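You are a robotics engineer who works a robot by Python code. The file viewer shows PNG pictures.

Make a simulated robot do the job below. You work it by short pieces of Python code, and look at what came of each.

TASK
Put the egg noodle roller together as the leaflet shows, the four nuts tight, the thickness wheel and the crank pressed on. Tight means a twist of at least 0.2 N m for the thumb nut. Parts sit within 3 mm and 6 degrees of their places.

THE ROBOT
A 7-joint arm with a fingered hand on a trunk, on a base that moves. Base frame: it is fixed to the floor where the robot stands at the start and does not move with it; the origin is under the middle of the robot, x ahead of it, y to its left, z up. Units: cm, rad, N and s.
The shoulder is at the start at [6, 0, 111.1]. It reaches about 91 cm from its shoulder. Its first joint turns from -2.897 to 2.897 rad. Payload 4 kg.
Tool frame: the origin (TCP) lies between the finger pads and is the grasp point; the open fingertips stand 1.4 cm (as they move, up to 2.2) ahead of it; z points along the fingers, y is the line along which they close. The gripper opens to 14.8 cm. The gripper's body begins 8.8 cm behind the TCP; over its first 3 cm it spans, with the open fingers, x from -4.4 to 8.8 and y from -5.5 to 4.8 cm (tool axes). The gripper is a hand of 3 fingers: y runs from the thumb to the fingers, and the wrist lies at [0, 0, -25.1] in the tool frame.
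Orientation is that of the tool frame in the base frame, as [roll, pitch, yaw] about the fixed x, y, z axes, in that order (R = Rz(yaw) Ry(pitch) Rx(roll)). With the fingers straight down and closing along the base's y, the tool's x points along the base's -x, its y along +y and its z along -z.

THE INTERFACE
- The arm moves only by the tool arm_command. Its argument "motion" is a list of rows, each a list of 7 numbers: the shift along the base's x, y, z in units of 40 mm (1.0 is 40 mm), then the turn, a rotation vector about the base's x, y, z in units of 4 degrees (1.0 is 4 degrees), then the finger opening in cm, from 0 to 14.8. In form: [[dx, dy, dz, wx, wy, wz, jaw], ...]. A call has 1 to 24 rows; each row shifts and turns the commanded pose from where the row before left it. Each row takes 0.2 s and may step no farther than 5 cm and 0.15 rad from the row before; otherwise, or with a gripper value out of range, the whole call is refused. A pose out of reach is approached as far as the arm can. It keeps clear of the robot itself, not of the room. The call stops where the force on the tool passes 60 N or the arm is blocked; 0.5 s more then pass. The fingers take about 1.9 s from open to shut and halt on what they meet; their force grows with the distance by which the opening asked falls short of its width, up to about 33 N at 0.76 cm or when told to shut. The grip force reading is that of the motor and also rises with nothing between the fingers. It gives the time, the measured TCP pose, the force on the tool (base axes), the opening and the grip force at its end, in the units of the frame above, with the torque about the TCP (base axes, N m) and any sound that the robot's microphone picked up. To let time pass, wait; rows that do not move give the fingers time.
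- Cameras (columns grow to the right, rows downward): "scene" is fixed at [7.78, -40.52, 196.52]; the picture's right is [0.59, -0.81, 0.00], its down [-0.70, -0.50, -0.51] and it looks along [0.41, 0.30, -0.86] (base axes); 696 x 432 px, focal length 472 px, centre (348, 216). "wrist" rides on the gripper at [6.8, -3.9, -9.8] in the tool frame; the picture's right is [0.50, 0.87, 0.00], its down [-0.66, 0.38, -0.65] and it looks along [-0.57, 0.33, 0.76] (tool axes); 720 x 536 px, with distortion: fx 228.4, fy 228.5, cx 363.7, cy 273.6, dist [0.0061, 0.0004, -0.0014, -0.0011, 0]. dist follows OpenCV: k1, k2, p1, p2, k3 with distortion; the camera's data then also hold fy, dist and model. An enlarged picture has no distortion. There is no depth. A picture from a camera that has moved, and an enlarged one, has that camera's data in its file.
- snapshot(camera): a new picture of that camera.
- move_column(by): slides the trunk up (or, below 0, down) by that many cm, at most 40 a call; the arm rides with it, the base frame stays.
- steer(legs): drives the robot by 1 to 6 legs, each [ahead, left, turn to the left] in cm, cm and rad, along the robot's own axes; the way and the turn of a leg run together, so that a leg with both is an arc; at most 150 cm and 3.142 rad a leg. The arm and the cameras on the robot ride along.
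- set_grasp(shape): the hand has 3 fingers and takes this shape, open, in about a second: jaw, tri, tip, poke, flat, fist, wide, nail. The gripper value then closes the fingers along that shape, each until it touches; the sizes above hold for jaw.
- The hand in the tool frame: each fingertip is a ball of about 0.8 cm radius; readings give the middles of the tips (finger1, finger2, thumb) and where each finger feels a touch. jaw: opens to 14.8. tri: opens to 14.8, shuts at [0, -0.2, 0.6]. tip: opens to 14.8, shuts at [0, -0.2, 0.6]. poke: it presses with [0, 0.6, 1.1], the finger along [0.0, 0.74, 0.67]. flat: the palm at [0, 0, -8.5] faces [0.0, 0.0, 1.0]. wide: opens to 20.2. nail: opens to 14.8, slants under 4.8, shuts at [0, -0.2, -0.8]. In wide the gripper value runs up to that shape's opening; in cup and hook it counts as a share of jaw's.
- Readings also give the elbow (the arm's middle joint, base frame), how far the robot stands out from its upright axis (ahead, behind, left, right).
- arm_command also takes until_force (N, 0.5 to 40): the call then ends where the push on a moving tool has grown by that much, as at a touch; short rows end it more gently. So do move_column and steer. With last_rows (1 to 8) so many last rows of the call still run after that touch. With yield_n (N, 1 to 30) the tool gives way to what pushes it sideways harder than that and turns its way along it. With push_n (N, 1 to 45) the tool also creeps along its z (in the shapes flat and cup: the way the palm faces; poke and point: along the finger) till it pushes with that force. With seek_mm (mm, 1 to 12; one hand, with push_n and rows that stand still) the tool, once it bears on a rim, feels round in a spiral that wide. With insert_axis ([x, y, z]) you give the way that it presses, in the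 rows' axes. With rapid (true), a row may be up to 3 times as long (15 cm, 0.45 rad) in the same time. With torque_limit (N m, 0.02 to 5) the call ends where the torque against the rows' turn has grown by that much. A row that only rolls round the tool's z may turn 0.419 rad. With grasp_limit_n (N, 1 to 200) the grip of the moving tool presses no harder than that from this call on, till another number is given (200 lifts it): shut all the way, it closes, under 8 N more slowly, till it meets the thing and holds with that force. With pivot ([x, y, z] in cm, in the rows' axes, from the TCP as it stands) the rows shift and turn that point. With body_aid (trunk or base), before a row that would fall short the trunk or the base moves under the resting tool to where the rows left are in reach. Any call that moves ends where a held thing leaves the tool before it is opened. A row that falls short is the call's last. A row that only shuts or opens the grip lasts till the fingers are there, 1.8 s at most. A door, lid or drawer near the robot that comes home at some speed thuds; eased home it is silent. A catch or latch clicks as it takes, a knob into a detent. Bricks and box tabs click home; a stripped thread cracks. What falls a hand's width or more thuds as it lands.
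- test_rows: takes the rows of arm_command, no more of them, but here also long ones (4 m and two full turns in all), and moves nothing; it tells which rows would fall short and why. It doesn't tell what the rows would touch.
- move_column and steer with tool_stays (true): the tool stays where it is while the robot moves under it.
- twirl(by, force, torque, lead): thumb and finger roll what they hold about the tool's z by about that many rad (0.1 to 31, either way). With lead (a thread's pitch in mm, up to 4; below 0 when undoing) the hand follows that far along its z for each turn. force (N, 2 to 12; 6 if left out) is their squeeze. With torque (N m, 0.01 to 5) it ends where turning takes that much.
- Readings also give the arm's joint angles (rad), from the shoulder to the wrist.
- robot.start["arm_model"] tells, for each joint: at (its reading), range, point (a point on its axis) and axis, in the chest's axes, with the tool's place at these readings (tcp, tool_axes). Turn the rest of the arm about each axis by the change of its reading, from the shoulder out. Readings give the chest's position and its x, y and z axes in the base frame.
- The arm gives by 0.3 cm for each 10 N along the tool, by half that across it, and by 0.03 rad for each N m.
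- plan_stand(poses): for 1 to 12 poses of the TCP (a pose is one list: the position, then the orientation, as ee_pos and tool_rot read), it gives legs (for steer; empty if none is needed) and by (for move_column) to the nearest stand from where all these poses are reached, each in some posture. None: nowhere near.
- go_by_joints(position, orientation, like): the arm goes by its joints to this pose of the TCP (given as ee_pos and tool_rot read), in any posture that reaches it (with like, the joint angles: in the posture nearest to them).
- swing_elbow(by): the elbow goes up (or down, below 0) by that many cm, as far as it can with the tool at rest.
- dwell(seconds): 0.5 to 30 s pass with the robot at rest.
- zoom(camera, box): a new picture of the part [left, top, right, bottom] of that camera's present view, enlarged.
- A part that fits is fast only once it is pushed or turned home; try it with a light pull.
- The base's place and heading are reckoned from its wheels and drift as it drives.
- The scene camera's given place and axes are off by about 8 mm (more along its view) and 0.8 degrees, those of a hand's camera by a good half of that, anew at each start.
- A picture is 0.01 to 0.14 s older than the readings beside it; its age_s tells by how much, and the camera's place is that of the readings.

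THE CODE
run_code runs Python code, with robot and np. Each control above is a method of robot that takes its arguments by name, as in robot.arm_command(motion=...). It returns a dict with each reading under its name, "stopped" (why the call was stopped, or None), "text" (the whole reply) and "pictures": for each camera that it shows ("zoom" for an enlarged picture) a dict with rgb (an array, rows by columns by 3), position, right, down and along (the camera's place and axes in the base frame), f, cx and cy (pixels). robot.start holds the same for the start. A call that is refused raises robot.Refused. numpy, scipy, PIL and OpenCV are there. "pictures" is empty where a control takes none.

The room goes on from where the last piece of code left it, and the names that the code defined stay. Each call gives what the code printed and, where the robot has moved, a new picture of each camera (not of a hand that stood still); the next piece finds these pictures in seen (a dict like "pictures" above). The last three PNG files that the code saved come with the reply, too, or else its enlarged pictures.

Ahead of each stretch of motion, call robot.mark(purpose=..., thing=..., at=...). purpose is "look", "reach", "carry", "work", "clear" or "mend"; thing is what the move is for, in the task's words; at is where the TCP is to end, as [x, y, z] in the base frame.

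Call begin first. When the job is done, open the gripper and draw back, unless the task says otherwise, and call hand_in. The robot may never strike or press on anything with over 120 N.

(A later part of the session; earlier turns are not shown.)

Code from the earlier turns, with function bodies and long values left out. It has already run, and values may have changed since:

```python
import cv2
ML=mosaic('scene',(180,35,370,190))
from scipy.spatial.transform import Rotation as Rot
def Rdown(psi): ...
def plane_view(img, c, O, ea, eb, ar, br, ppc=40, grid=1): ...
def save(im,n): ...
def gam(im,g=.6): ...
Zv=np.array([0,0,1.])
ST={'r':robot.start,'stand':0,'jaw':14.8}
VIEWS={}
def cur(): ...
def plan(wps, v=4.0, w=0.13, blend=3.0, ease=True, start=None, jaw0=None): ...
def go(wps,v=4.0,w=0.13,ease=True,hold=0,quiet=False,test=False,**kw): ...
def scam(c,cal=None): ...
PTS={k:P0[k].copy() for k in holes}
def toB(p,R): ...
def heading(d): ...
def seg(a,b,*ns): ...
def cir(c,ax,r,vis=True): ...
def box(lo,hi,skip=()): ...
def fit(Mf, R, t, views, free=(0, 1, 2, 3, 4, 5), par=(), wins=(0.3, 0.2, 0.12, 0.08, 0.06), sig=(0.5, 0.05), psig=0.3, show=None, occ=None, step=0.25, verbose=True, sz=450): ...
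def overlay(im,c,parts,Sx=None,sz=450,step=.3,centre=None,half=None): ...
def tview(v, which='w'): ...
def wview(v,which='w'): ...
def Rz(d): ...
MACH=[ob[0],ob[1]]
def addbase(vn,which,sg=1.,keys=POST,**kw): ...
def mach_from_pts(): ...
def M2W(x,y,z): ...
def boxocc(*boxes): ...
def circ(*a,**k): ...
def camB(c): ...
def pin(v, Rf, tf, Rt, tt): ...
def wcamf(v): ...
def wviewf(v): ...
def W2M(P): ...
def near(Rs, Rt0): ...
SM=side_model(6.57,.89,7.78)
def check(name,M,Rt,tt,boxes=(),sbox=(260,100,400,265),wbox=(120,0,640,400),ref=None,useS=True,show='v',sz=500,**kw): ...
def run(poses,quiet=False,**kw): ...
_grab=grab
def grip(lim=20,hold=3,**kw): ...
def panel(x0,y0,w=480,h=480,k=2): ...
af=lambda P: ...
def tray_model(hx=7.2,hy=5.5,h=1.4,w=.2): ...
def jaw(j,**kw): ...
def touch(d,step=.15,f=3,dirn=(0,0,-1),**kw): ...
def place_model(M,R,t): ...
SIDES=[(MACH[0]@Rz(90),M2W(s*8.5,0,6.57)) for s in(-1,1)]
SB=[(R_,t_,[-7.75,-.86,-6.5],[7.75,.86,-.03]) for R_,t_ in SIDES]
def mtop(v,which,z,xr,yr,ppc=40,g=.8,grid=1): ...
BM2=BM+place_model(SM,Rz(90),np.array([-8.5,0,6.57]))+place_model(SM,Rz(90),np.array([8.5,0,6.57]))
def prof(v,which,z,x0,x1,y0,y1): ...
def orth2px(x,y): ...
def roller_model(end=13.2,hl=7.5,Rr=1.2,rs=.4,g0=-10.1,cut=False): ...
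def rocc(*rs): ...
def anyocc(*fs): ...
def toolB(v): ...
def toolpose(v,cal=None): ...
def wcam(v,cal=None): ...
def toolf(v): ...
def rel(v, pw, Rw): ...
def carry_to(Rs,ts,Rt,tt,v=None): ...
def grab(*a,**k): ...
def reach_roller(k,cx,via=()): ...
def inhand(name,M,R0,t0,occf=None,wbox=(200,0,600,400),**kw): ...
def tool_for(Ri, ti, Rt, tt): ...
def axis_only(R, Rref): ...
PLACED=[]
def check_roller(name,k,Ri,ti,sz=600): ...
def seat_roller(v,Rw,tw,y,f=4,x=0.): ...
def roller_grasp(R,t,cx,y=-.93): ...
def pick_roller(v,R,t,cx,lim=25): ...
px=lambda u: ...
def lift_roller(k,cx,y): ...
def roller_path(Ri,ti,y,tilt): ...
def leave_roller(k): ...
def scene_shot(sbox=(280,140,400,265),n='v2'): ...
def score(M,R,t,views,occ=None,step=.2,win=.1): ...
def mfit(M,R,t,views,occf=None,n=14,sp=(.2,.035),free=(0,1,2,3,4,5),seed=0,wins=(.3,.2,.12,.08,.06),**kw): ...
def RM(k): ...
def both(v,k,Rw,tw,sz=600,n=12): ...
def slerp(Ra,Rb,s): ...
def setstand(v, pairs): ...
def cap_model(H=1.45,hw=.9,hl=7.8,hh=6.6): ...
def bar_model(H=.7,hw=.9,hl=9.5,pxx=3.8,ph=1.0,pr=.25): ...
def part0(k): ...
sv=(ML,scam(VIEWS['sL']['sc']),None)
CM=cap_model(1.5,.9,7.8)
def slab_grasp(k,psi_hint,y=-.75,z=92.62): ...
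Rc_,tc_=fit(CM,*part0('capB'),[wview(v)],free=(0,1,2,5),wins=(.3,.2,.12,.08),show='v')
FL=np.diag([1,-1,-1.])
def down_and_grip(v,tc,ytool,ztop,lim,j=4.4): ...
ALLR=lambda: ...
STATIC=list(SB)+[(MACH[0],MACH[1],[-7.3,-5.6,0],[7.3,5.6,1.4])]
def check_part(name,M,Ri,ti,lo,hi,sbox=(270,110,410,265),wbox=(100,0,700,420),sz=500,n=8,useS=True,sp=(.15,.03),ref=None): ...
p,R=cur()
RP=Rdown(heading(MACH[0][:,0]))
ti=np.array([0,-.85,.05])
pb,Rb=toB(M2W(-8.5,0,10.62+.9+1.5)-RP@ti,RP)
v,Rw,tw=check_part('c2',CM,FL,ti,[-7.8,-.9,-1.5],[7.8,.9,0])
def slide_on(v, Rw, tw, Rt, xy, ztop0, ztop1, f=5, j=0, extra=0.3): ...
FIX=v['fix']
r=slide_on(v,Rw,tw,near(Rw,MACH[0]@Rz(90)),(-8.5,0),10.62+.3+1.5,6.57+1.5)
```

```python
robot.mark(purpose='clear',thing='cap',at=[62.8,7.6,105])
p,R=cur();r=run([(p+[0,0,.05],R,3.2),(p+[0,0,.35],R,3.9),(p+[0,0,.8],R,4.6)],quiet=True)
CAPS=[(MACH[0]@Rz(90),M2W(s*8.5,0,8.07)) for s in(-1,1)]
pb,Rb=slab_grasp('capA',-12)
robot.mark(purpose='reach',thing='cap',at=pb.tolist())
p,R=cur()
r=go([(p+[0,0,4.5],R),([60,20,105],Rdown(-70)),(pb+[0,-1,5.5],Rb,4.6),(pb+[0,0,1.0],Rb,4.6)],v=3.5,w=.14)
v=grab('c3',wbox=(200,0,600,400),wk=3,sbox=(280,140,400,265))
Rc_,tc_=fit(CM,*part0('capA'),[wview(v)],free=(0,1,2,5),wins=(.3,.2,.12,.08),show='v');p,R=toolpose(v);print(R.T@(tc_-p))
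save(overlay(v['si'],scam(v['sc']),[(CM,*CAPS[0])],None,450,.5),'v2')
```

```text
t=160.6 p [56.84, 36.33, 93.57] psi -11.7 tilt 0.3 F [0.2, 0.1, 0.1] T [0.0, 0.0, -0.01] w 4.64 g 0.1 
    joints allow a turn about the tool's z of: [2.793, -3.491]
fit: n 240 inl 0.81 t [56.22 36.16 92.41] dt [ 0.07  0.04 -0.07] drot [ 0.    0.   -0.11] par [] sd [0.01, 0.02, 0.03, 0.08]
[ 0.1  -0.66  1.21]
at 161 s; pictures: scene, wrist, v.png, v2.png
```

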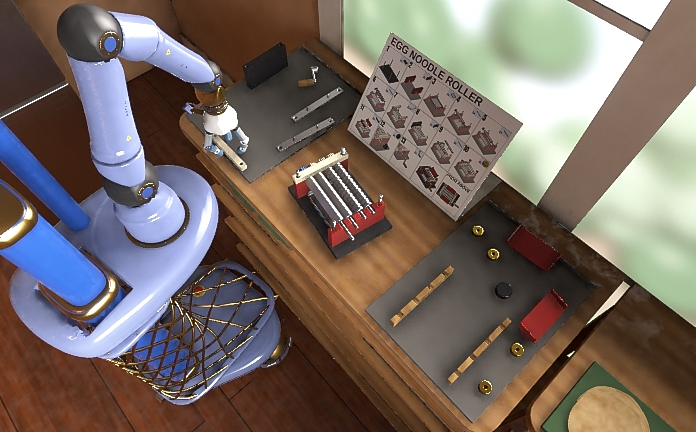

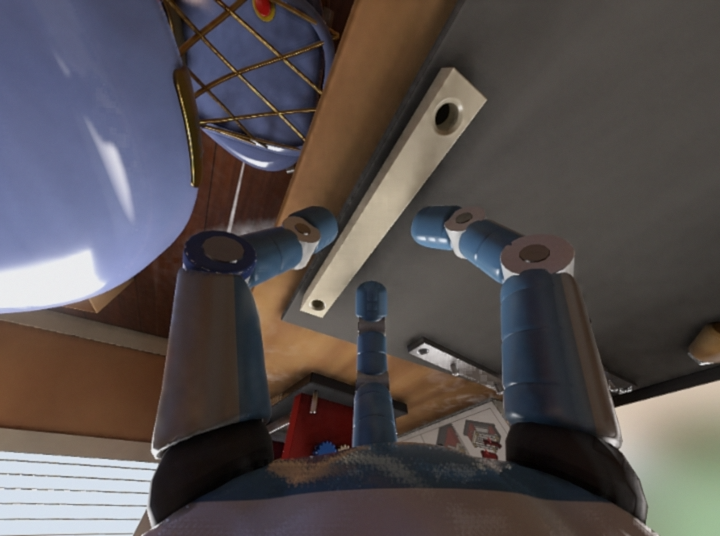

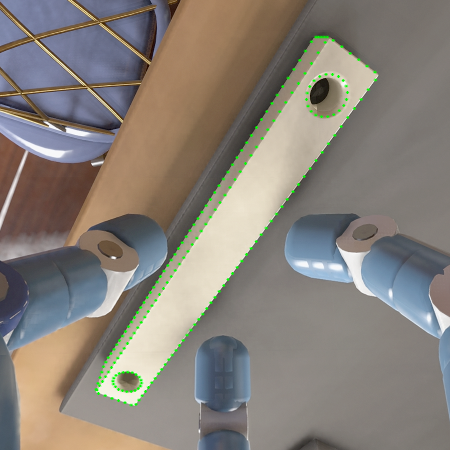

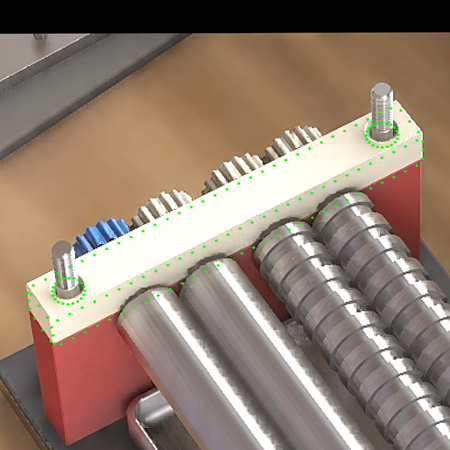

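```python
STATIC.append((*CAPS[0],[-7.75,-.86,-1.5],[7.75,.86,-.03]))
BM3=BM2+place_model(CM,Rz(90),np.array([-8.5,0,8.07]))
r=down_and_grip(v,tc_,-.8,.12,12)
robot.mark(purpose='carry',thing='cap',at=M2W(9.3,0,8.1).tolist())
p,R=cur();ti=np.array([0,-.9,.03]);Ri=Rot.from_euler('xy',[-2,-.8],degrees=True).as_matrix()@FL
def unfix(pw,Rw):
    dR,dt=FIX;return toB(dR.T@(pw-dt),dR.T@Rw)
pb,Rb=unfix(*tool_for(Ri,ti,near(RP@FL,MACH[0]@Rz(90)),M2W(8.5,0,10.62+.9+1.5)))
r=go([(p+[0,0,3],R),(p+[0,-9,13],Rdown(-40)),(pb+[1,7,2.5],Rdown(-105)),(pb,Rb)],v=3.8);print(r['fingertips'])
v,Rw,tw=check_part('c4',CM,Ri,ti,[-7.8,-.9,-1.5],[7.8,.9,0],sbox=(300,140,420,270),ref=BM3)
for s in(-1,1): print('hole bottom',W2M(tw+Rw@[s*6.6,0,-1.5]))
```

```text
t=161.8 p [56.94, 36.37, 92.51] psi -11.7 tilt 0.2 F [0.0, -0.5, 0.2] T [-0.01, -0.01, 0.0] w 4.3 g 0.0 
    joints allow a turn about the tool's z of: [2.793, -4.363]
t=163.9 p [56.94, 36.37, 92.48] psi -11.7 tilt 0.2 F [-0.8, -0.2, 0.2] T [0.02, -0.02, 0.0] w 1.9 g 11.8 
    mean force: [0.13, 0.11, 0.24]
    touch: [-, [-0.2, 0.22, 0.56], [-0.03, -1.8, 0.59]]
    joints allow a turn about the tool's z of: [2.793, -4.363]
tips [[0.69, 0.5, 0.42], [-0.4, 0.52, 0.5], [-0.04, -2.34, 0.56]]
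t=167.8 p [56.73, -8.45, 105.05] psi -111.1 tilt 2.4 F [-0.1, 0.0, -0.5] T [-0.03, 0.01, -0.04] w 1.85 g 12.1 
    touch: [-, -, [0.02, -1.84, 0.64]]
    joints allow a turn about the tool's z of: [2.793, -4.712]
[[0.69, 0.5, 0.42], [-0.4, 0.52, 0.5], [-0.04, -2.34, 0.56]]
fit: n 156 inl 0.89 t [60.12  0.12 91.99] dt [0.14 0.   0.37] drot [ 0.    0.   -0.08] par [] sd [0.01, 0.02, 0.02, 0.05]
scores [288, 288, 288, 288, 288, 287, 287, 227] spread of best 3 [0. 0. 0.]
in tool [ 0.04 -0.91  0.02] [-0.16  0.36  0.1 ]
hole bottom [ 8.62 -6.6  11.45]
hole bottom [ 8.66  6.6  11.59]
at 168 s; pictures: scene, wrist, v.png
```

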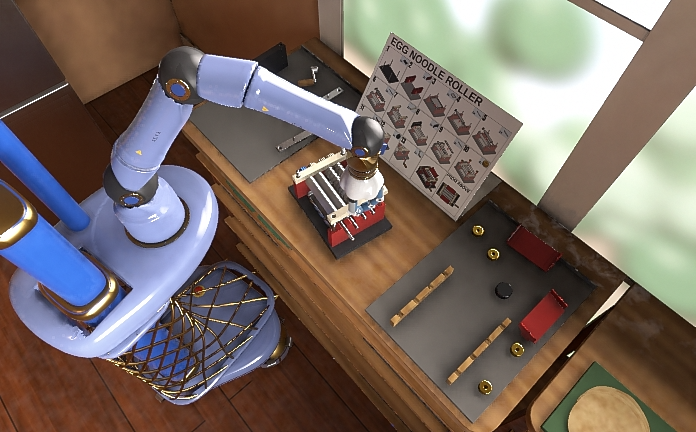

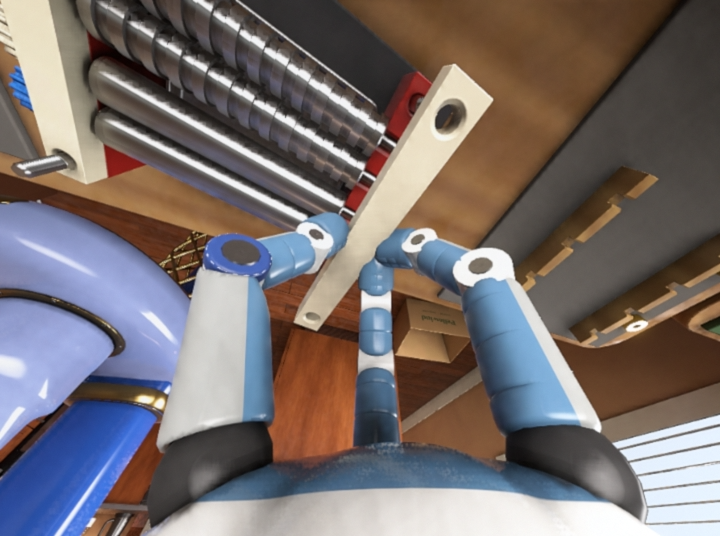

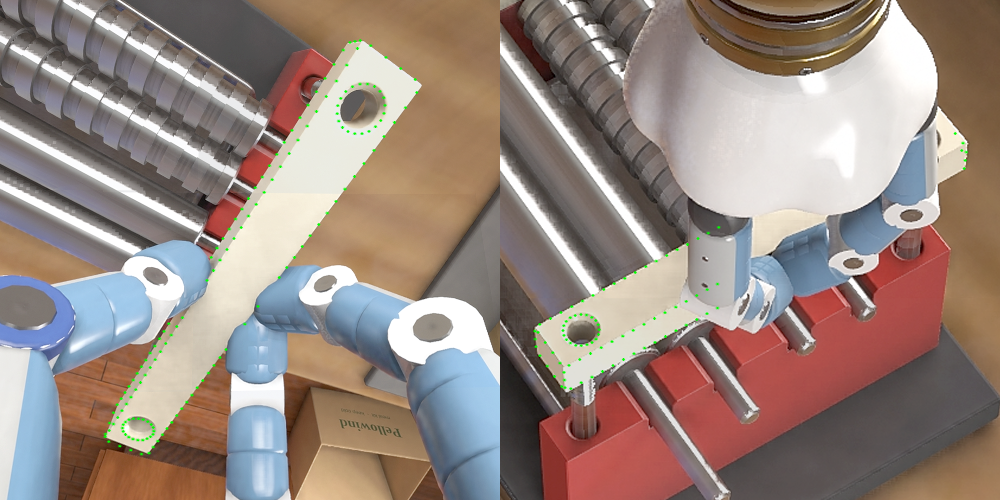

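```python
r=slide_on(v,Rw,tw,near(Rw,MACH[0]@Rz(90)),(8.5,0),10.62+.35+1.5,6.57+1.5)
```

```text
t=171.2 p [56.83, -8.12, 100.65] psi -111.1 tilt 2.3 F [-1.2, -0.2, -1.9] T [-0.03, 0.01, -0.02] w 1.86 g 12.1 STOP: stopped in row 14: the force on the tool changed by as much as was asked; the commanded pose now lies on the row's line, as far along as the tool got
    touch: [-, -, [0.0, -1.89, 0.61]]
    joints allow a turn about the tool's z of: [2.793, -4.712]
above the seat by about 0.55
at 171 s; pictures: scene, wrist
```

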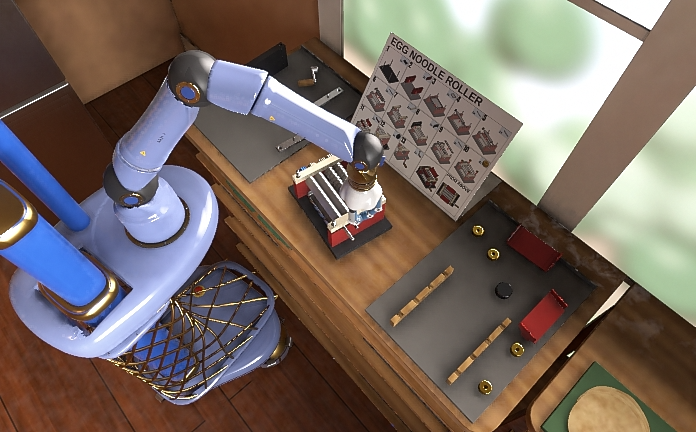

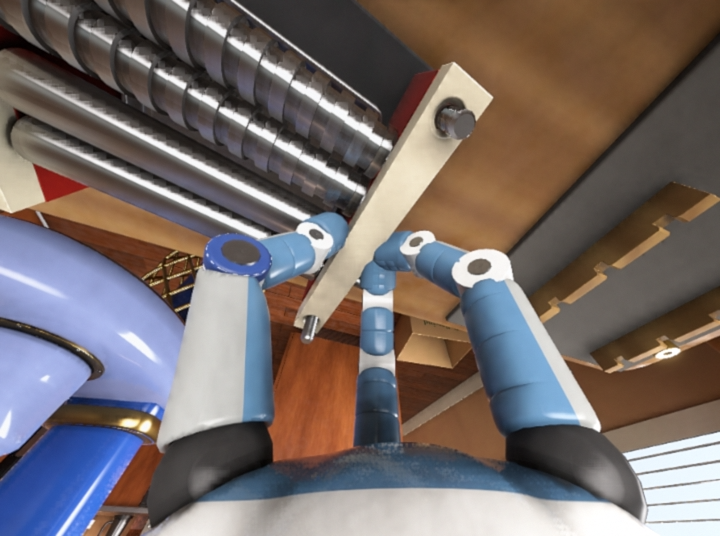

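```python
v=grab('c5',wbox=(200,0,600,400),wk=3,sbox=(310,190,400,265))
p,R=toolpose(v)
Rc_,tc_=fit(CM,CAPS[1][0],CAPS[1][1]+[0,0,.45],[wview(v,'s')],free=(2,),wins=(.3,.2,.1,.06))
Rs_,ts_=fit(SM,*SIDES[1],[wview(v,'s')],free=(2,),wins=(.3,.2,.1,.06),occ=boxocc((Rc_,tc_,[-7.8,-.9,-1.5],[7.8,.9,0])))
print('gap',tc_[2]-1.5-ts_[2]);save(cv2.resize(v['si'],None,fx=1.5,fy=1.5),'v')
```

```text
fit: n 115 inl 1.00 t [ 56.9   -7.8  100.61] dt [0.   0.   0.48] drot [0. 0. 0.] par [] sd [0.04]
fit: n 132 inl 0.99 t [56.92 -7.8  98.12] dt [ 0.    0.   -0.06] drot [0. 0. 0.] par [] sd [0.04]
gap 0.9886876734834971
at 171 s; pictures: v.png
```

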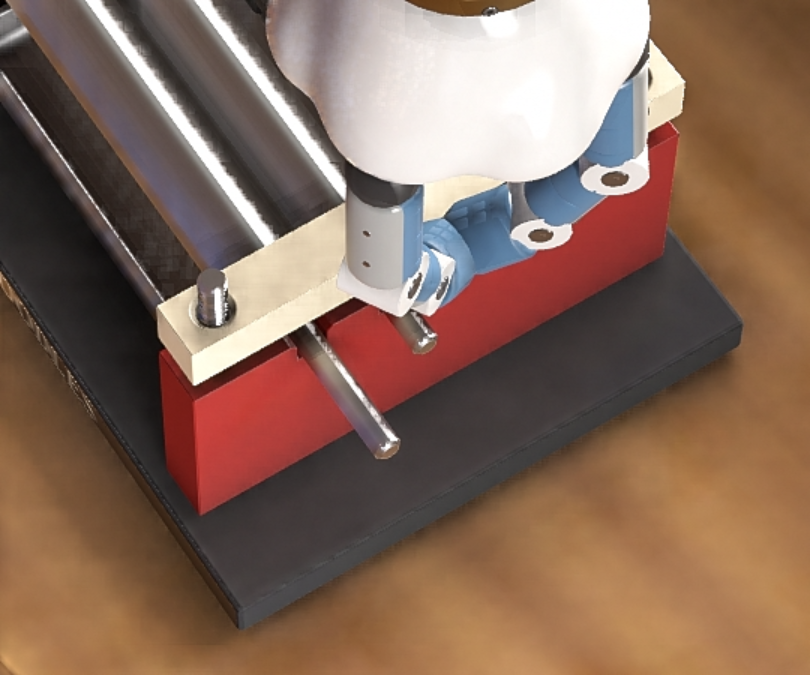

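```python
robot.mark(purpose='work',thing='cap',at=(cur()[0]-[0,0,.9]).tolist())
p,R=cur();d=MACH[0]@[.2,0,0]
r=run([(p+d*.5+[0,0,.05],R,0),(p+d,R,0)]+[(p+d-[0,0,z],R,0) for z in np.arange(.15,1.36,.15)],until_force=8)
print(p[2]-r['ee_pos'][2])
im,c=scene_shot((310,190,400,265),'v')
```

```text
t=173.9 p [56.75, -8.37, 99.76] psi -111.2 tilt 2.5 F [0.3, 1.2, 2.6] T [0.07, -0.02, -0.04] w 1.87 g 12.3 STOP: stopped in row 11: the force on the tool changed by as much as was asked; the commanded pose now lies on the row's line, as far along as the tool got
    touch: [-, -, [0.02, -2.07, 0.75]]
    joints allow a turn about the tool's z of: [2.793, -4.712]
0.8900000000000006
at 174 s; pictures: scene, wrist, v.png
```

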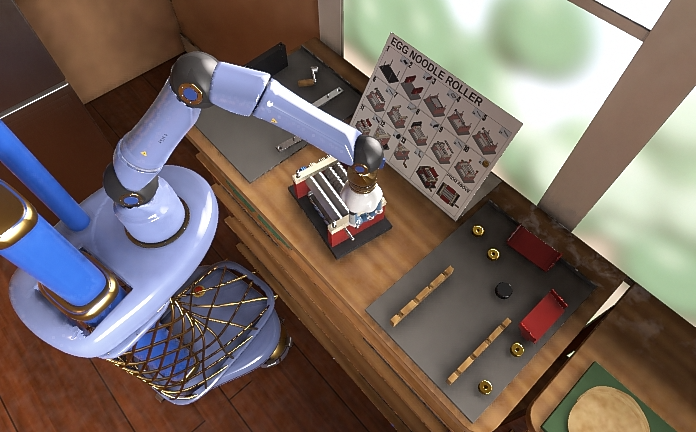

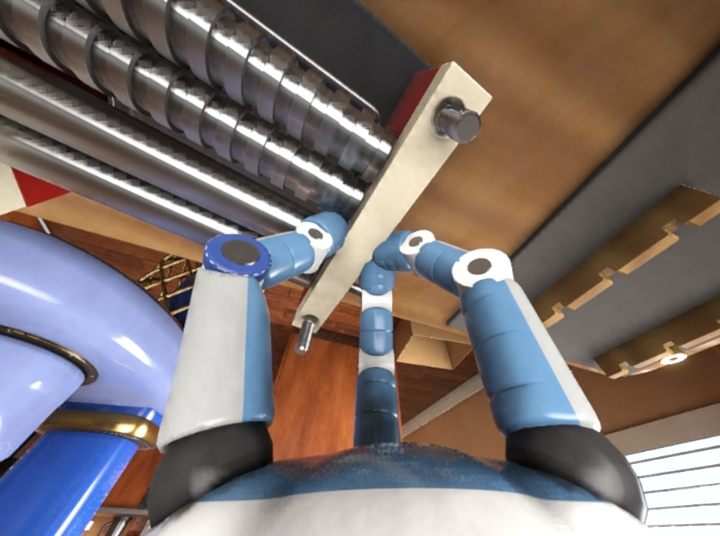

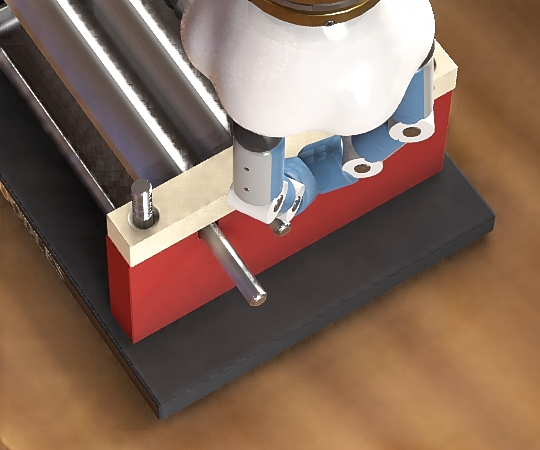

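```python
STATIC.append((*CAPS[1],[-7.75,-.86,-1.5],[7.75,.86,-.03]))
BM3=BM3+place_model(CM,Rz(90),np.array([8.5,0,8.07]))
Rc0,tc0=part0('cover');print(heading(Rc0[:,0]),tc0,np.linalg.norm(PTS['cover_1']-PTS['cover_2']))
a2=VIEWS['a2'];b0=VIEWS['b0c']
o1=plane_view(gam(a2['wi'],.5),wcam(a2),tc0,Rc0[:,0],Rc0[:,1],(-9,9),(-2,2),55)
o2=plane_view(gam(ML,.45),sv[1],tc0,Rc0[:,0],Rc0[:,1],(-9,9),(-2,2),55)
o3=plane_view(gam(ML,.45),sv[1],tc0-Rc0[:,1]*1.1,Rc0[:,0],Zv,(-9,9),(-9,1),55)
save(np.vstack([o1,o2,o3]),'v')
save(np.hstack([gam(panel(1020,690,460,480,1),.7)[:480],gam(cv2.resize(panel(1960,1370,260,320,2),(390,480)),.7),gam(cv2.resize(panel(1330,690,160,160,3),(480,480)),.6)]),'v2')
```

```text
-8.073984955677853 [86.17 47.65 99.  ] 13.51292103039903
at 174 s; pictures: v.png, v2.png
```

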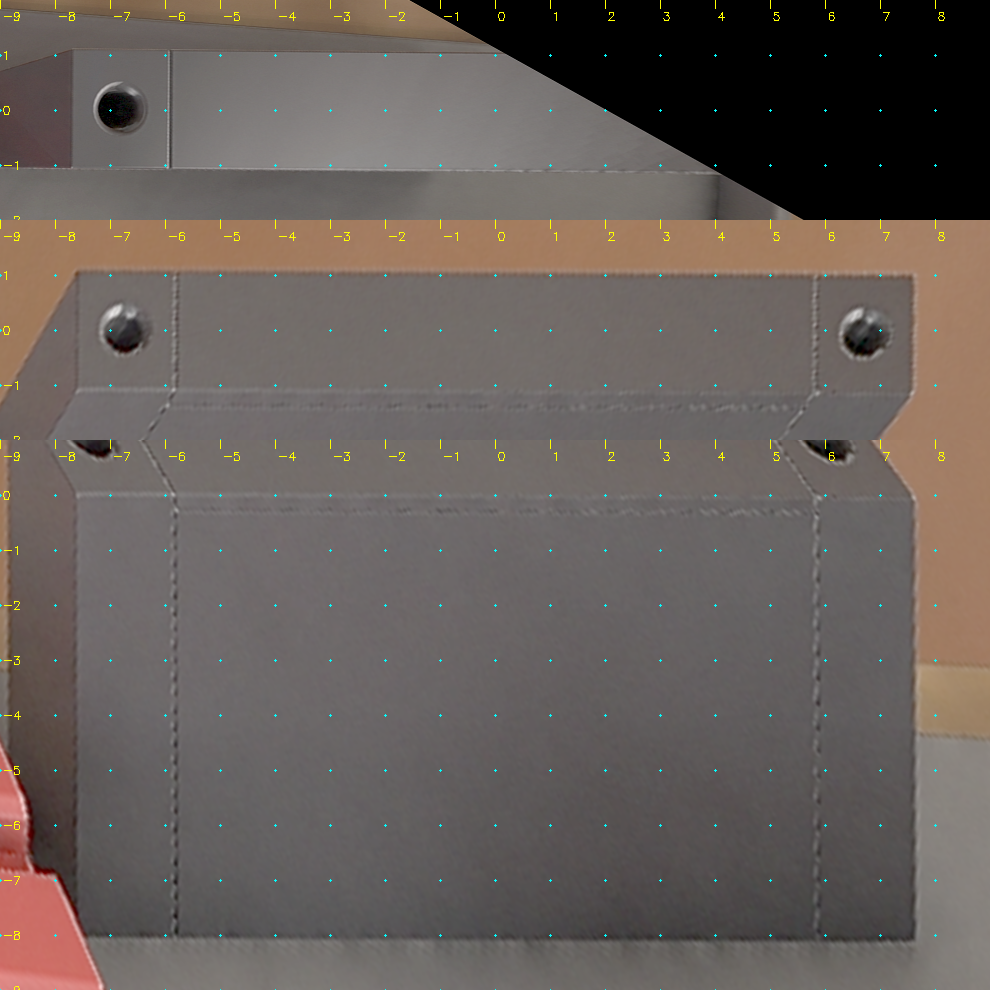

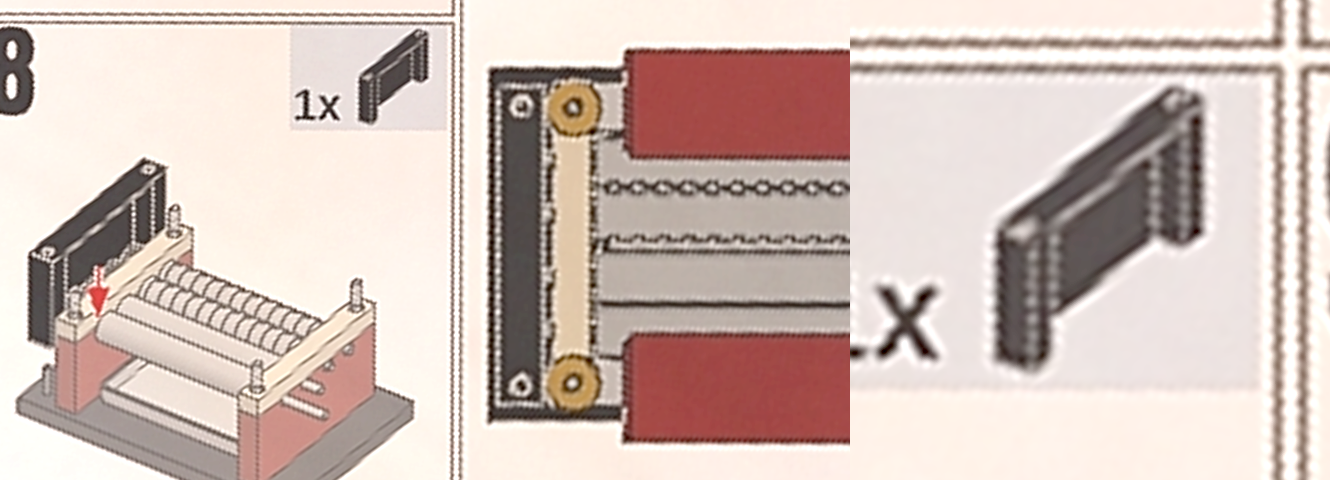

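```python
robot.mark(purpose='clear',thing='cap',at=[56.8,-8.4,105])
p,R=cur();r=run([(p+[0,0,.05],R,3.2),(p+[0,0,.35],R,3.9),(p+[0,0,.8],R,4.6)],quiet=True)
def cover_model(H=8.05,hw=1.075,hl=7.62):
    # origin at the middle of the top; +y is the hollow side
    M=box([-hl,-hw,-H],[hl,hw,0],skip=[(0,1,-1)])+[cir([s*6.73,0,0],Zv,.46) for s in(-1,1)]
    for s in(-1,1):
        M+=[seg([s*5.83,-hw,0],[s*5.83,hw,0],Zv),seg([s*5.83,hw,-H],[s*5.83,hw,-.3],[0,1,0]),seg([s*5.83,hw,-H],[s*hl,hw,-H],[0,1,0],[0,0,-1]),seg([s*5.83,-hw,-H],[s*5.83,-hw,0],[0,-1,0])]
    return M+[seg([-5.83,hw,-.3],[5.83,hw,-.3],[0,1,0])]
VM=cover_model()
pb,Rb=slab_grasp('cover',-98,y=-1.0,z=99.15)
robot.mark(purpose='reach',thing='gear cover',at=pb.tolist())
p,R=cur()
wps=[(p+[0,0,4.5],R),([62,8,106],None),([75,32,106],None),(pb+[-1,-2,5],Rb,5.6),(pb+[0,0,2.0],Rb,5.6)];go(wps,test=True)
r=go(wps,v=4)
v=grab('v0',wbox=(160,0,620,400),wk=3,sbox=(280,140,400,265))
Rc_,tc_=fit(VM,Rc0,tc0,[wview(v)],free=(0,1,2,5),wins=(.3,.2,.12,.08),show='v',sz=600);p,R=toolpose(v);print(R.T@(tc_-p),heading(R[:,0])-heading(Rc_[:,0]))
save(v['si'],'v2')
```

```text
19 every row is in reach
fingertips at the last pose, as now bent (base frame): [[88.3, 45.2, 100.6], [83.0, 46.0, 100.6], [86.3, 50.4, 100.6]]
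t=180.2 p [85.82, 47.12, 101.23] psi -97.6 tilt 0.5 F [-0.2, 0.3, -0.7] T [0.0, 0.0, 0.03] w 5.51 g 0.0 
    joints allow a turn about the tool's z of: [1.222, -5.411]
fit: n 342 inl 0.89 t [85.97 47.59 98.94] dt [-0.19 -0.05 -0.05] drot [ 0.    0.   -0.45] par [] sd [0.01, 0.01, 0.03, 0.07]
[-0.05 -0.98  2.29] 0.6647749571482828
at 180 s; pictures: scene, wrist, v.png, v2.png
```

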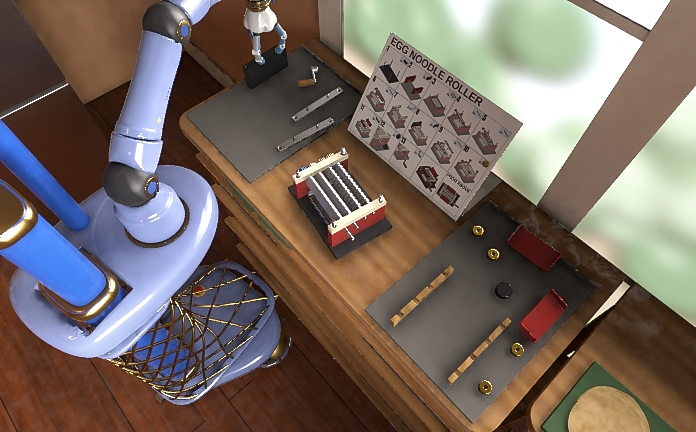

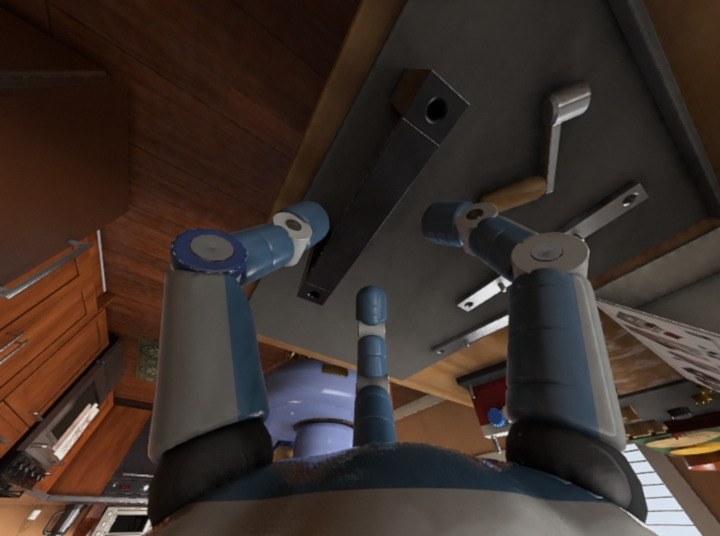

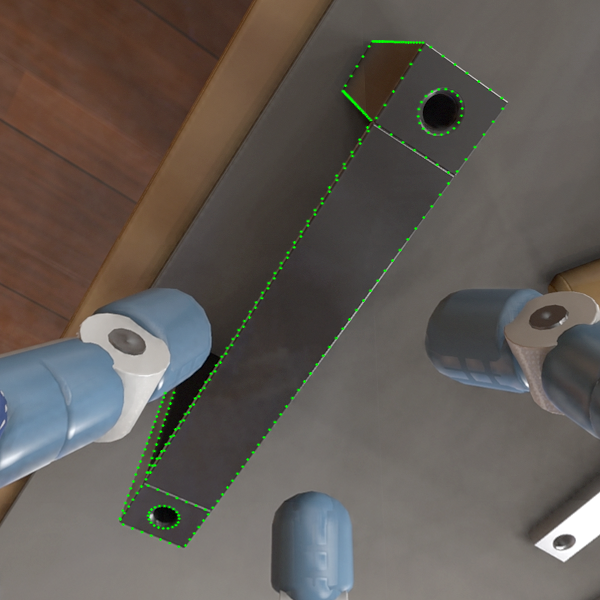

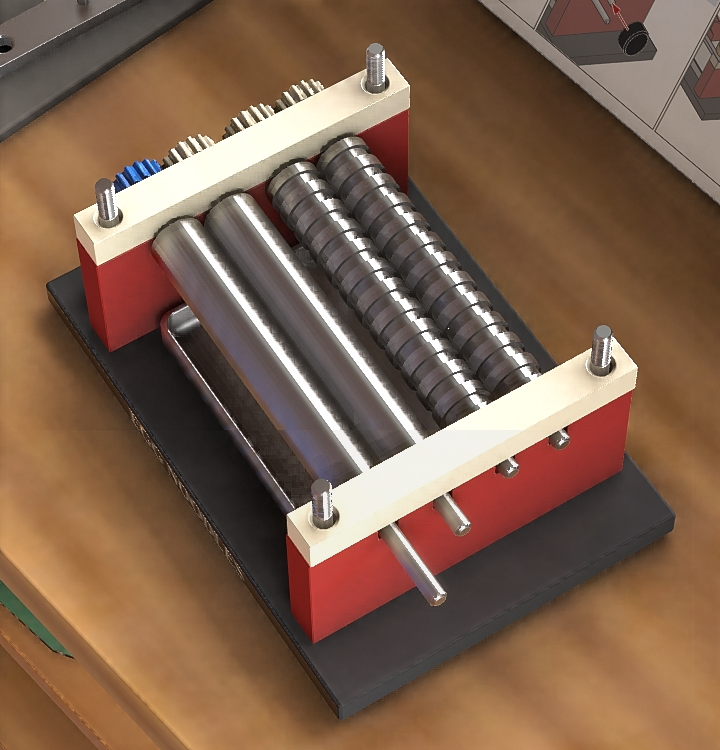

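```python
vk=_grab('k0',wbox=(460,60,660,240),wk=6,sbox=(285,55,335,100))
v=VIEWS['v0']
p,R=toolpose(v);Rg=Rdown(heading(Rc_[:,0])-90);pn,Rn=rel(v,tc_-Rg@[0,-1.0,.08],Rg);pc,Rc=cur()
r=run([(pn+(pc-pn)*s,Rn,5.2) for s in(.7,.35,.1,0)],until_force=3)
r=grip(12,4)
robot.mark(purpose='carry',thing='gear cover',at=M2W(-12.1,0,9.2).tolist())
p,Rc=cur();r=run([(p+[0,0,d],Rc,0) for d in(.2,.7,1.4,2,2,2)]);print(r['fingertips'])
v=grab('v1',wbox=(160,0,620,400),wk=3,sbox=(230,20,310,110));p,R=toolpose(v)
vs=[wview(v),wview(v,'s')];Rw,tw=mfit(VM,R@FL,p+R@[0,-1,.05],vs,n=10,sp=(.15,.05))
Ri,ti=R.T@Rw,R.T@(tw-p);print(ti,np.degrees(Rot.from_matrix(Ri@FL).as_rotvec()))
save(np.hstack([overlay(a,b,[(VM,Rw,tw)],c,500,.4) for a,b,c in vs]),'v')
```

```text
t=181.6 p [85.83, 47.1, 99.0] psi -98.1 tilt 0.3 F [-0.2, 0.8, -0.9] T [0.02, -0.01, 0.01] w 5.17 g 0.0 
    joints allow a turn about the tool's z of: [1.222, -5.411]
t=183.9 p [85.83, 47.11, 98.97] psi -98.1 tilt 0.3 F [0.7, -0.2, -0.6] T [-0.03, 0.01, 0.02] w 2.13 g 11.6 
    mean force: [0.2, 0.06, 0.04]
    touch: [-, -, [0.01, -1.47, -0.24]]
    joints allow a turn about the tool's z of: [1.222, -5.411]
tips [[0.71, 0.54, 0.26], [-0.48, 0.36, 0.2], [-0.01, -1.64, 0.28]]
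t=185.3 p [85.82, 47.04, 100.89] psi -98.1 tilt 0.4 F [0.4, -0.3, -1.3] T [-0.02, 0.05, 0.0] w 1.59 g 12.3 
    mean force: [-0.21, 0.15, -0.73]
    touch: [-, -, [0.03, -1.4, -0.4]]
    joints allow a turn about the tool's z of: [1.222, -5.411]
[[0.66, 0.42, 0.3], [-0.48, 0.38, 0.37], [0.04, -1.54, 0.43]]
scores [96, 80, 80, 78, 53, 52, 50, 49] spread of best 3 [0.44 0.44 0.23]
[ 0.09 -0.82 -0.4 ] [ 6.41  2.94 -4.17]
at 185 s; pictures: scene, wrist, v.png
```

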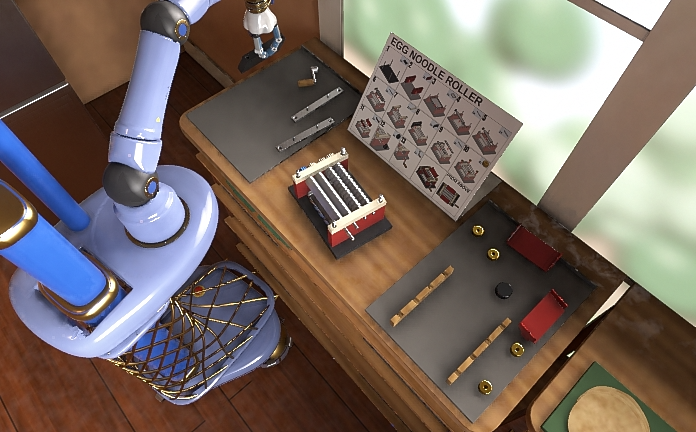

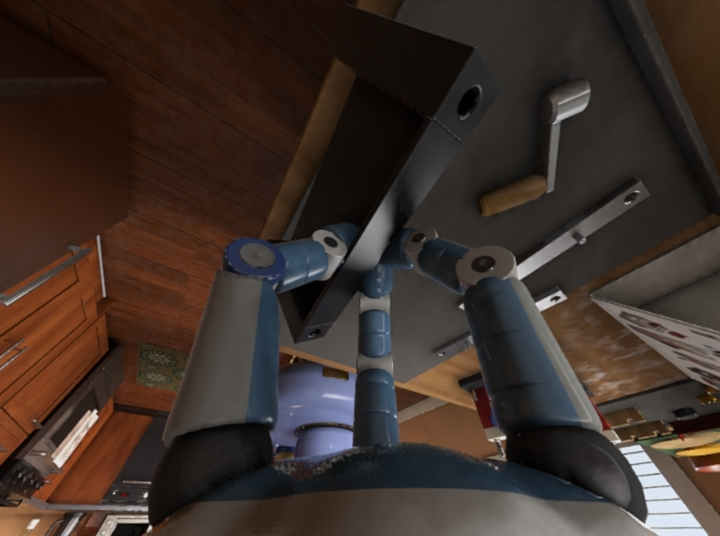

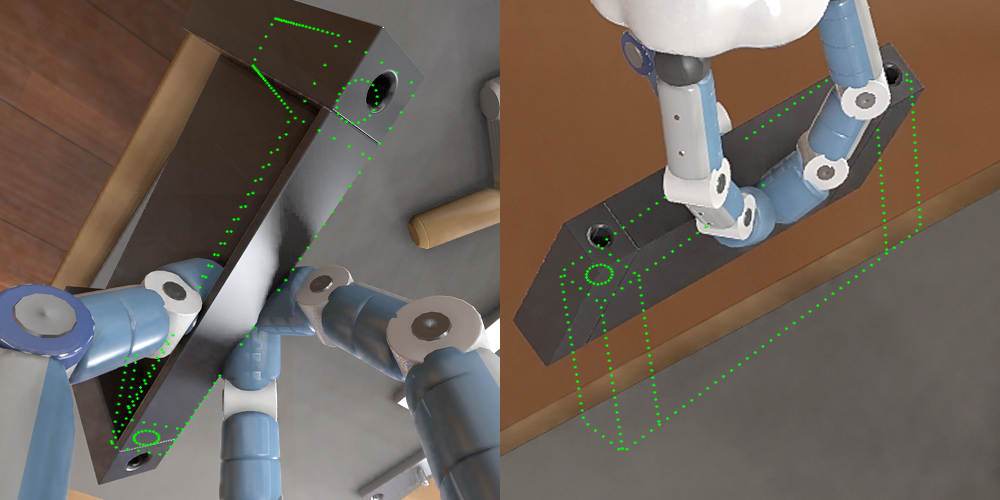

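```python
best=[]
for ang in(30,38,46):
    Rg_=R@Rot.from_euler('x',ang,degrees=True).as_matrix()@FL
    Rw,tw=mfit(VM,Rg_,p+R@[0,-.4,-.7],vs,n=8,sp=(.25,.06),wins=(.5,.35,.2,.12,.08,.06),sig=(1,.15));best.append((score(VM,Rw,tw,vs),Rw,tw))
_,Rw,tw=max(best,key=lambda b:b[0])
Ri,ti=R.T@Rw,R.T@(tw-p);print(ti,np.degrees(Rot.from_matrix(Ri@FL).as_rotvec()))
print('tips in cover frame',[(Ri.T@(np.array(f)-ti)).round(2) for f in ST['r']['fingertips']])
print('corners z',[(tw+Rw@[x,y,-8.05]).round(1) for x in(-7.6,7.6) for y in(-1.07,1.07)])
save(np.hstack([overlay(a,b,[(VM,Rw,tw)],c,500,.4) for a,b,c in vs]),'v')
```

```text
scores [499, 497, 495, 386, 222, 196, 194, 167] spread of best 3 [0. 0. 0.]
scores [500, 497, 497, 497, 496, 370, 353, 282] spread of best 3 [0. 0. 0.]
scores [499, 498, 496, 485, 485, 269, 155, 148] spread of best 3 [0. 0. 0.]
[ 0.5  -0.74 -0.99] [31.44 -3.04 -0.68]
tips in cover frame [array([ 0.19, -1.66, -0.48]), array([-0.94, -1.67, -0.62]), array([-0.37, -0.06, -1.65])]
corners z [array([79.1, 51.4, 94.9]), array([79.3, 53.2, 96. ]), array([94.2, 49.6, 94.2]), array([94.4, 51.4, 95.3])]
at 185 s; pictures: v.png
```

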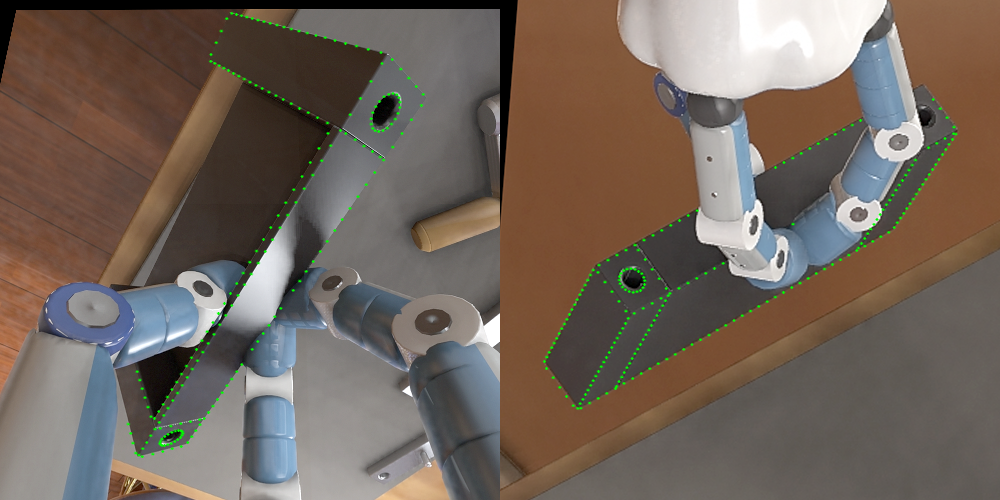

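```python
robot.mark(purpose='mend',thing='gear cover',at=[76,42,98.5])
Rt=Rz(-12);tt=np.array([76,42,90.95+8.05+.7])
pn,Rn=rel(v,*tool_for(Ri,ti,Rt,tt));pc,Rc=cur()
wps=[(pc*.4+pn*.6+[0,0,1.2],slerp(Rc,Rn,.7)),(pn,Rn)];go(wps,test=True)
r=go(wps,v=2,w=.08);print(r['fingertips'])
v=grab('v2',wbox=(160,0,620,400),wk=3,sbox=(210,40,300,130));p,R=toolpose(v)
vs=[wview(v),wview(v,'s')];Rw,tw=mfit(VM,R@Ri,p+R@ti,vs,n=6,sp=(.15,.03))
print(tw,np.degrees(Rot.from_matrix(Rw@Rt.T).as_rotvec()),[(tw+Rw@[x,y,-8.05])[2].round(2) for x in(-7.6,7.6) for y in(-1.07,1.07)])
save(np.hstack([overlay(a,b,[(VM,Rw,tw)],c,400,.4) for a,b,c in vs]),'v')
```

```text
6 every row is in reach
fingertips at the last pose, as now bent (base frame): [[75.7, 40.8, 99.2], [74.6, 41.1, 99.2], [75.4, 42.5, 98.1]]
t=187.6 p [75.18, 41.46, 99.38] psi -103.7 tilt 31.2 F [0.1, -0.5, -1.8] T [0.01, 0.03, 0.0] w 1.57 g 11.9 
    touch: [-, -, [0.02, -1.45, -0.12]]
    joints allow a turn about the tool's z of: [1.745, -5.76]
[[0.66, 0.42, 0.3], [-0.48, 0.38, 0.37], [0.04, -1.54, 0.43]]
scores [584, 584, 584, 582, 582, 581] spread of best 3 [0. 0. 0.]
[75.99 42.01 99.79] [ 0.2   0.11 -0.26] [np.float64(91.75), np.float64(91.76), np.float64(91.71), np.float64(91.72)]
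at 188 s; pictures: scene, wrist, v.png
```

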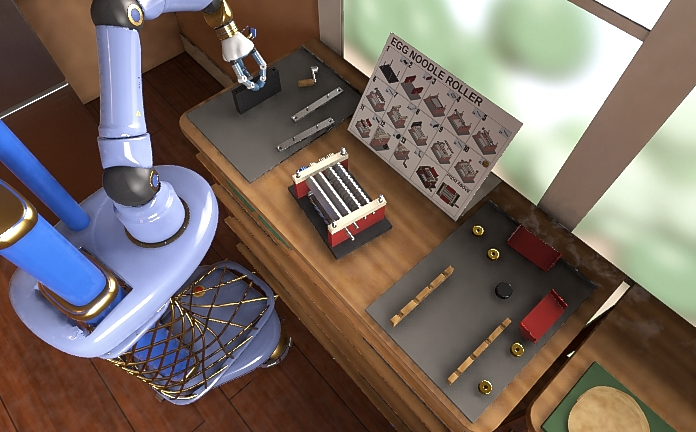

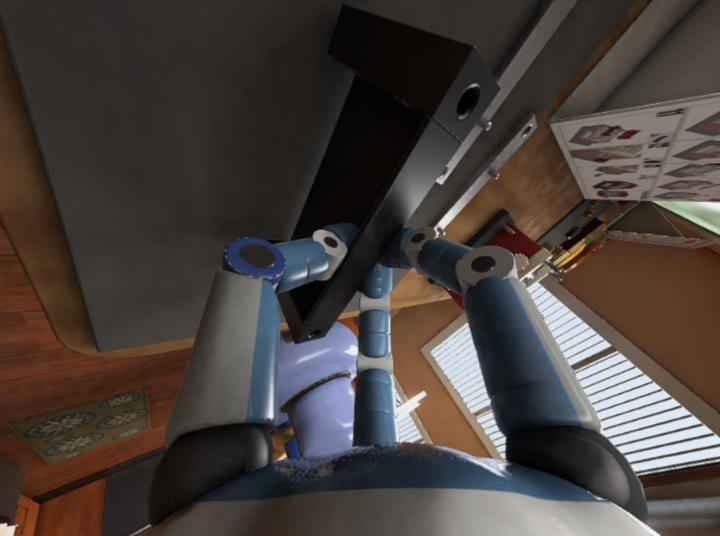

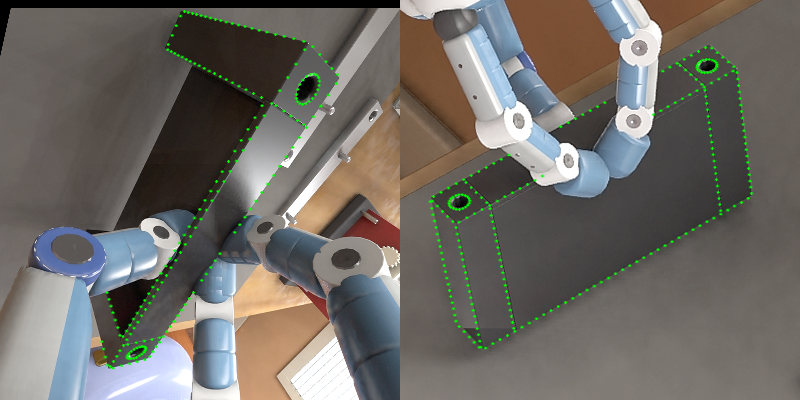

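```python
r=touch(1.2,.15,2.0)
if r['stopped']:
    p,R=cur();r=run([(p,R,j) for j in(2.2,2.8,3.4,4.0,4.8,5.8)]);print(r['fingertips'])
    v=grab('v3',wbox=(160,0,620,400),wk=3,sbox=(210,40,300,130))
    vs=[wview(v),wview(v,'s')];Rw,tw=mfit(VM,Rt,[76,42,99],vs,n=6,sp=(.15,.03))
    print(tw,np.degrees(Rot.from_matrix(Rw@Rt.T).as_rotvec()));p,R=toolpose(v)
    print('tips in cover frame',[(Rw.T@(p+R@np.array(f)-tw)).round(2) for f in ST['r']['fingertips']])
    save(np.hstack([overlay(a,b,[(VM,Rw,tw)],c,400,.4) for a,b,c in vs]),'v')
```

```text
t=189.6 p [75.09, 41.51, 98.53] psi -103.7 tilt 31.2 F [-0.5, -0.9, -1.0] T [0.0, -0.02, 0.0] w 1.58 g 12.3 STOP: stopped in row 8: the force on the tool changed by as much as was asked; the commanded pose now lies on the row's line, as far along as the tool got
    touch: [-, -, [0.02, -1.26, -0.09]]
    joints allow a turn about the tool's z of: [1.745, -5.76]
t=192.4 p [75.1, 41.52, 98.5] psi -103.7 tilt 31.2 F [0.2, -0.5, 0.8] T [-0.05, -0.02, -0.04] w 5.8 g 0.0 
    mean force: [0.01, 0.14, -0.19]
    joints allow a turn about the tool's z of: [1.745, -5.76]
[[3.22, 1.92, 0.61], [-3.16, 1.84, 0.61], [0.05, -3.64, 0.56]]
scores [583, 583, 582, 582, 582, 580] spread of best 3 [0. 0. 0.]
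[75.97 41.98 98.98] [-0.07  0.04 -0.55]
tips in cover frame [array([ 2.7 , -3.  ,  0.15]), array([-3.67, -2.98, -0.26]), array([-0.35,  1.77, -2.85])]
at 192 s; pictures: scene, wrist, v.png
```

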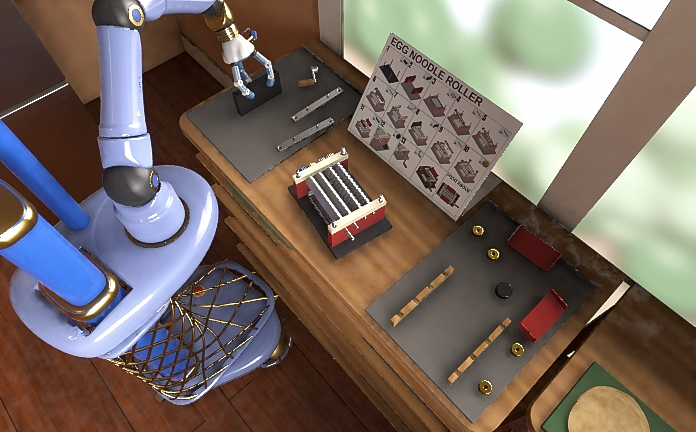

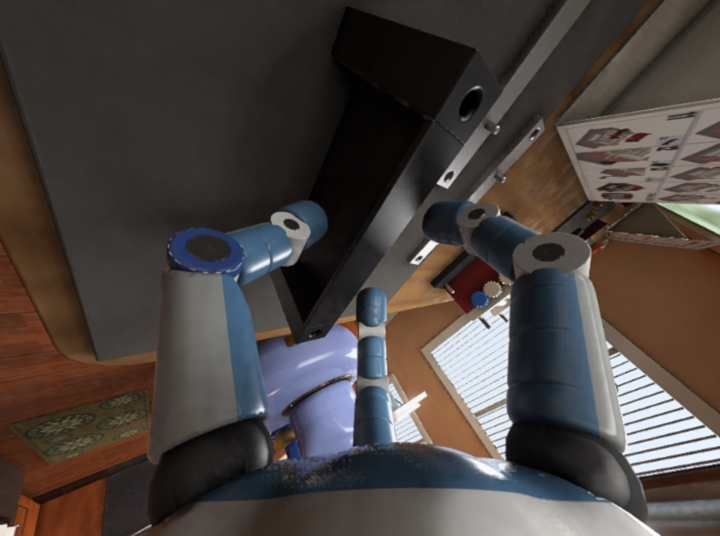

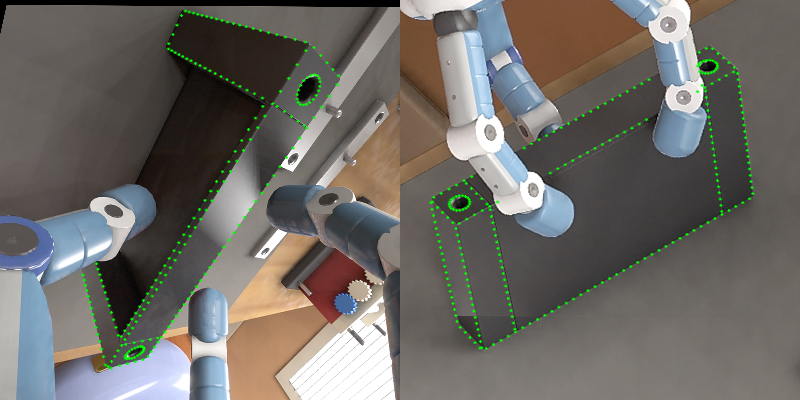

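```python
Rg=Rdown(heading(Rw[:,0])-90);Rcv,tcv=Rw,tw
pn,Rn=rel(v,tw-Rg@[0,-1.0,.42],Rg)
r=go([(pn,Rn,5.6)],v=1,w=.09,hold=1)
v=grab('v4',wbox=(160,0,620,400),wk=3,sbox=(210,40,300,130))
Rc_,tc_=fit(VM,Rcv,tcv,[wview(v)],free=(0,1,2,5),wins=(.3,.2,.12,.08));p,R=toolpose(v);print(R.T@(tc_-p),heading(R[:,0])-heading(Rc_[:,0]),r['fingertips'])
Rc_,tc_=fit(VM,Rcv,tcv,[wview(v),wview(v,'s')],free=(0,1,2,5),wins=(.3,.2,.12,.08));print(R.T@(tc_-p))
```

```text
t=194.3 p [75.6, 41.46, 99.44] psi -102.2 tilt 0.2 F [0.5, 0.0, 0.0] T [0.0, 0.03, 0.01] w 5.57 g 0.0 
    joints allow a turn about the tool's z of: [1.92, -5.76]
fit: n 357 inl 0.87 t [75.99 42.02 98.95] dt [ 0.02  0.05 -0.03] drot [-0. -0. -0.] par [] sd [0.01, 0.01, 0.02, 0.06]
[ 0.   -1.    0.51] 0.004894435804464692 [[3.1, 1.78, 0.65], [-3.12, 1.86, 0.59], [-0.02, -3.62, 0.63]]
fit: n 663 inl 0.90 t [76.   42.02 98.96] dt [ 0.03  0.05 -0.02] drot [ 0. -0.  0.] par [] sd [0.01, 0.01, 0.01, 0.06]
[ 0.01 -0.99  0.51]
at 194 s; pictures: scene, wrist, v.png
```

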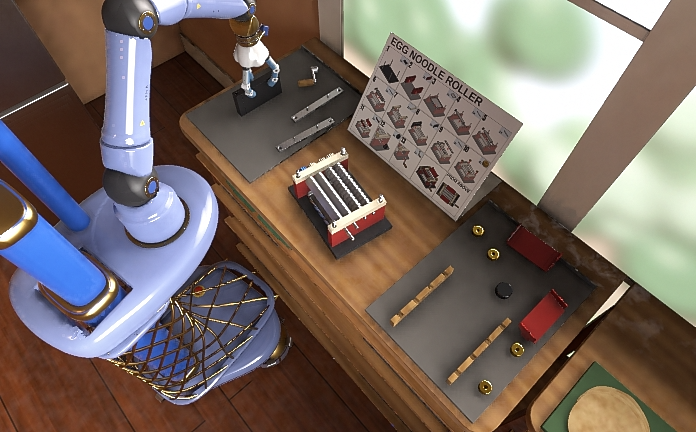

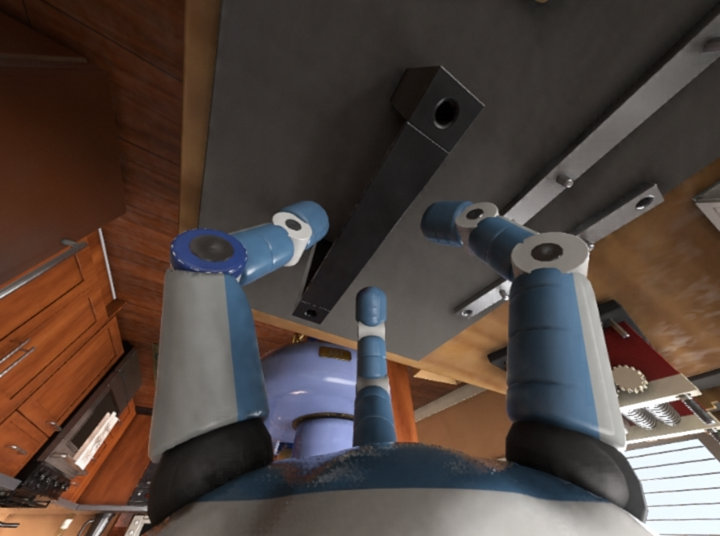

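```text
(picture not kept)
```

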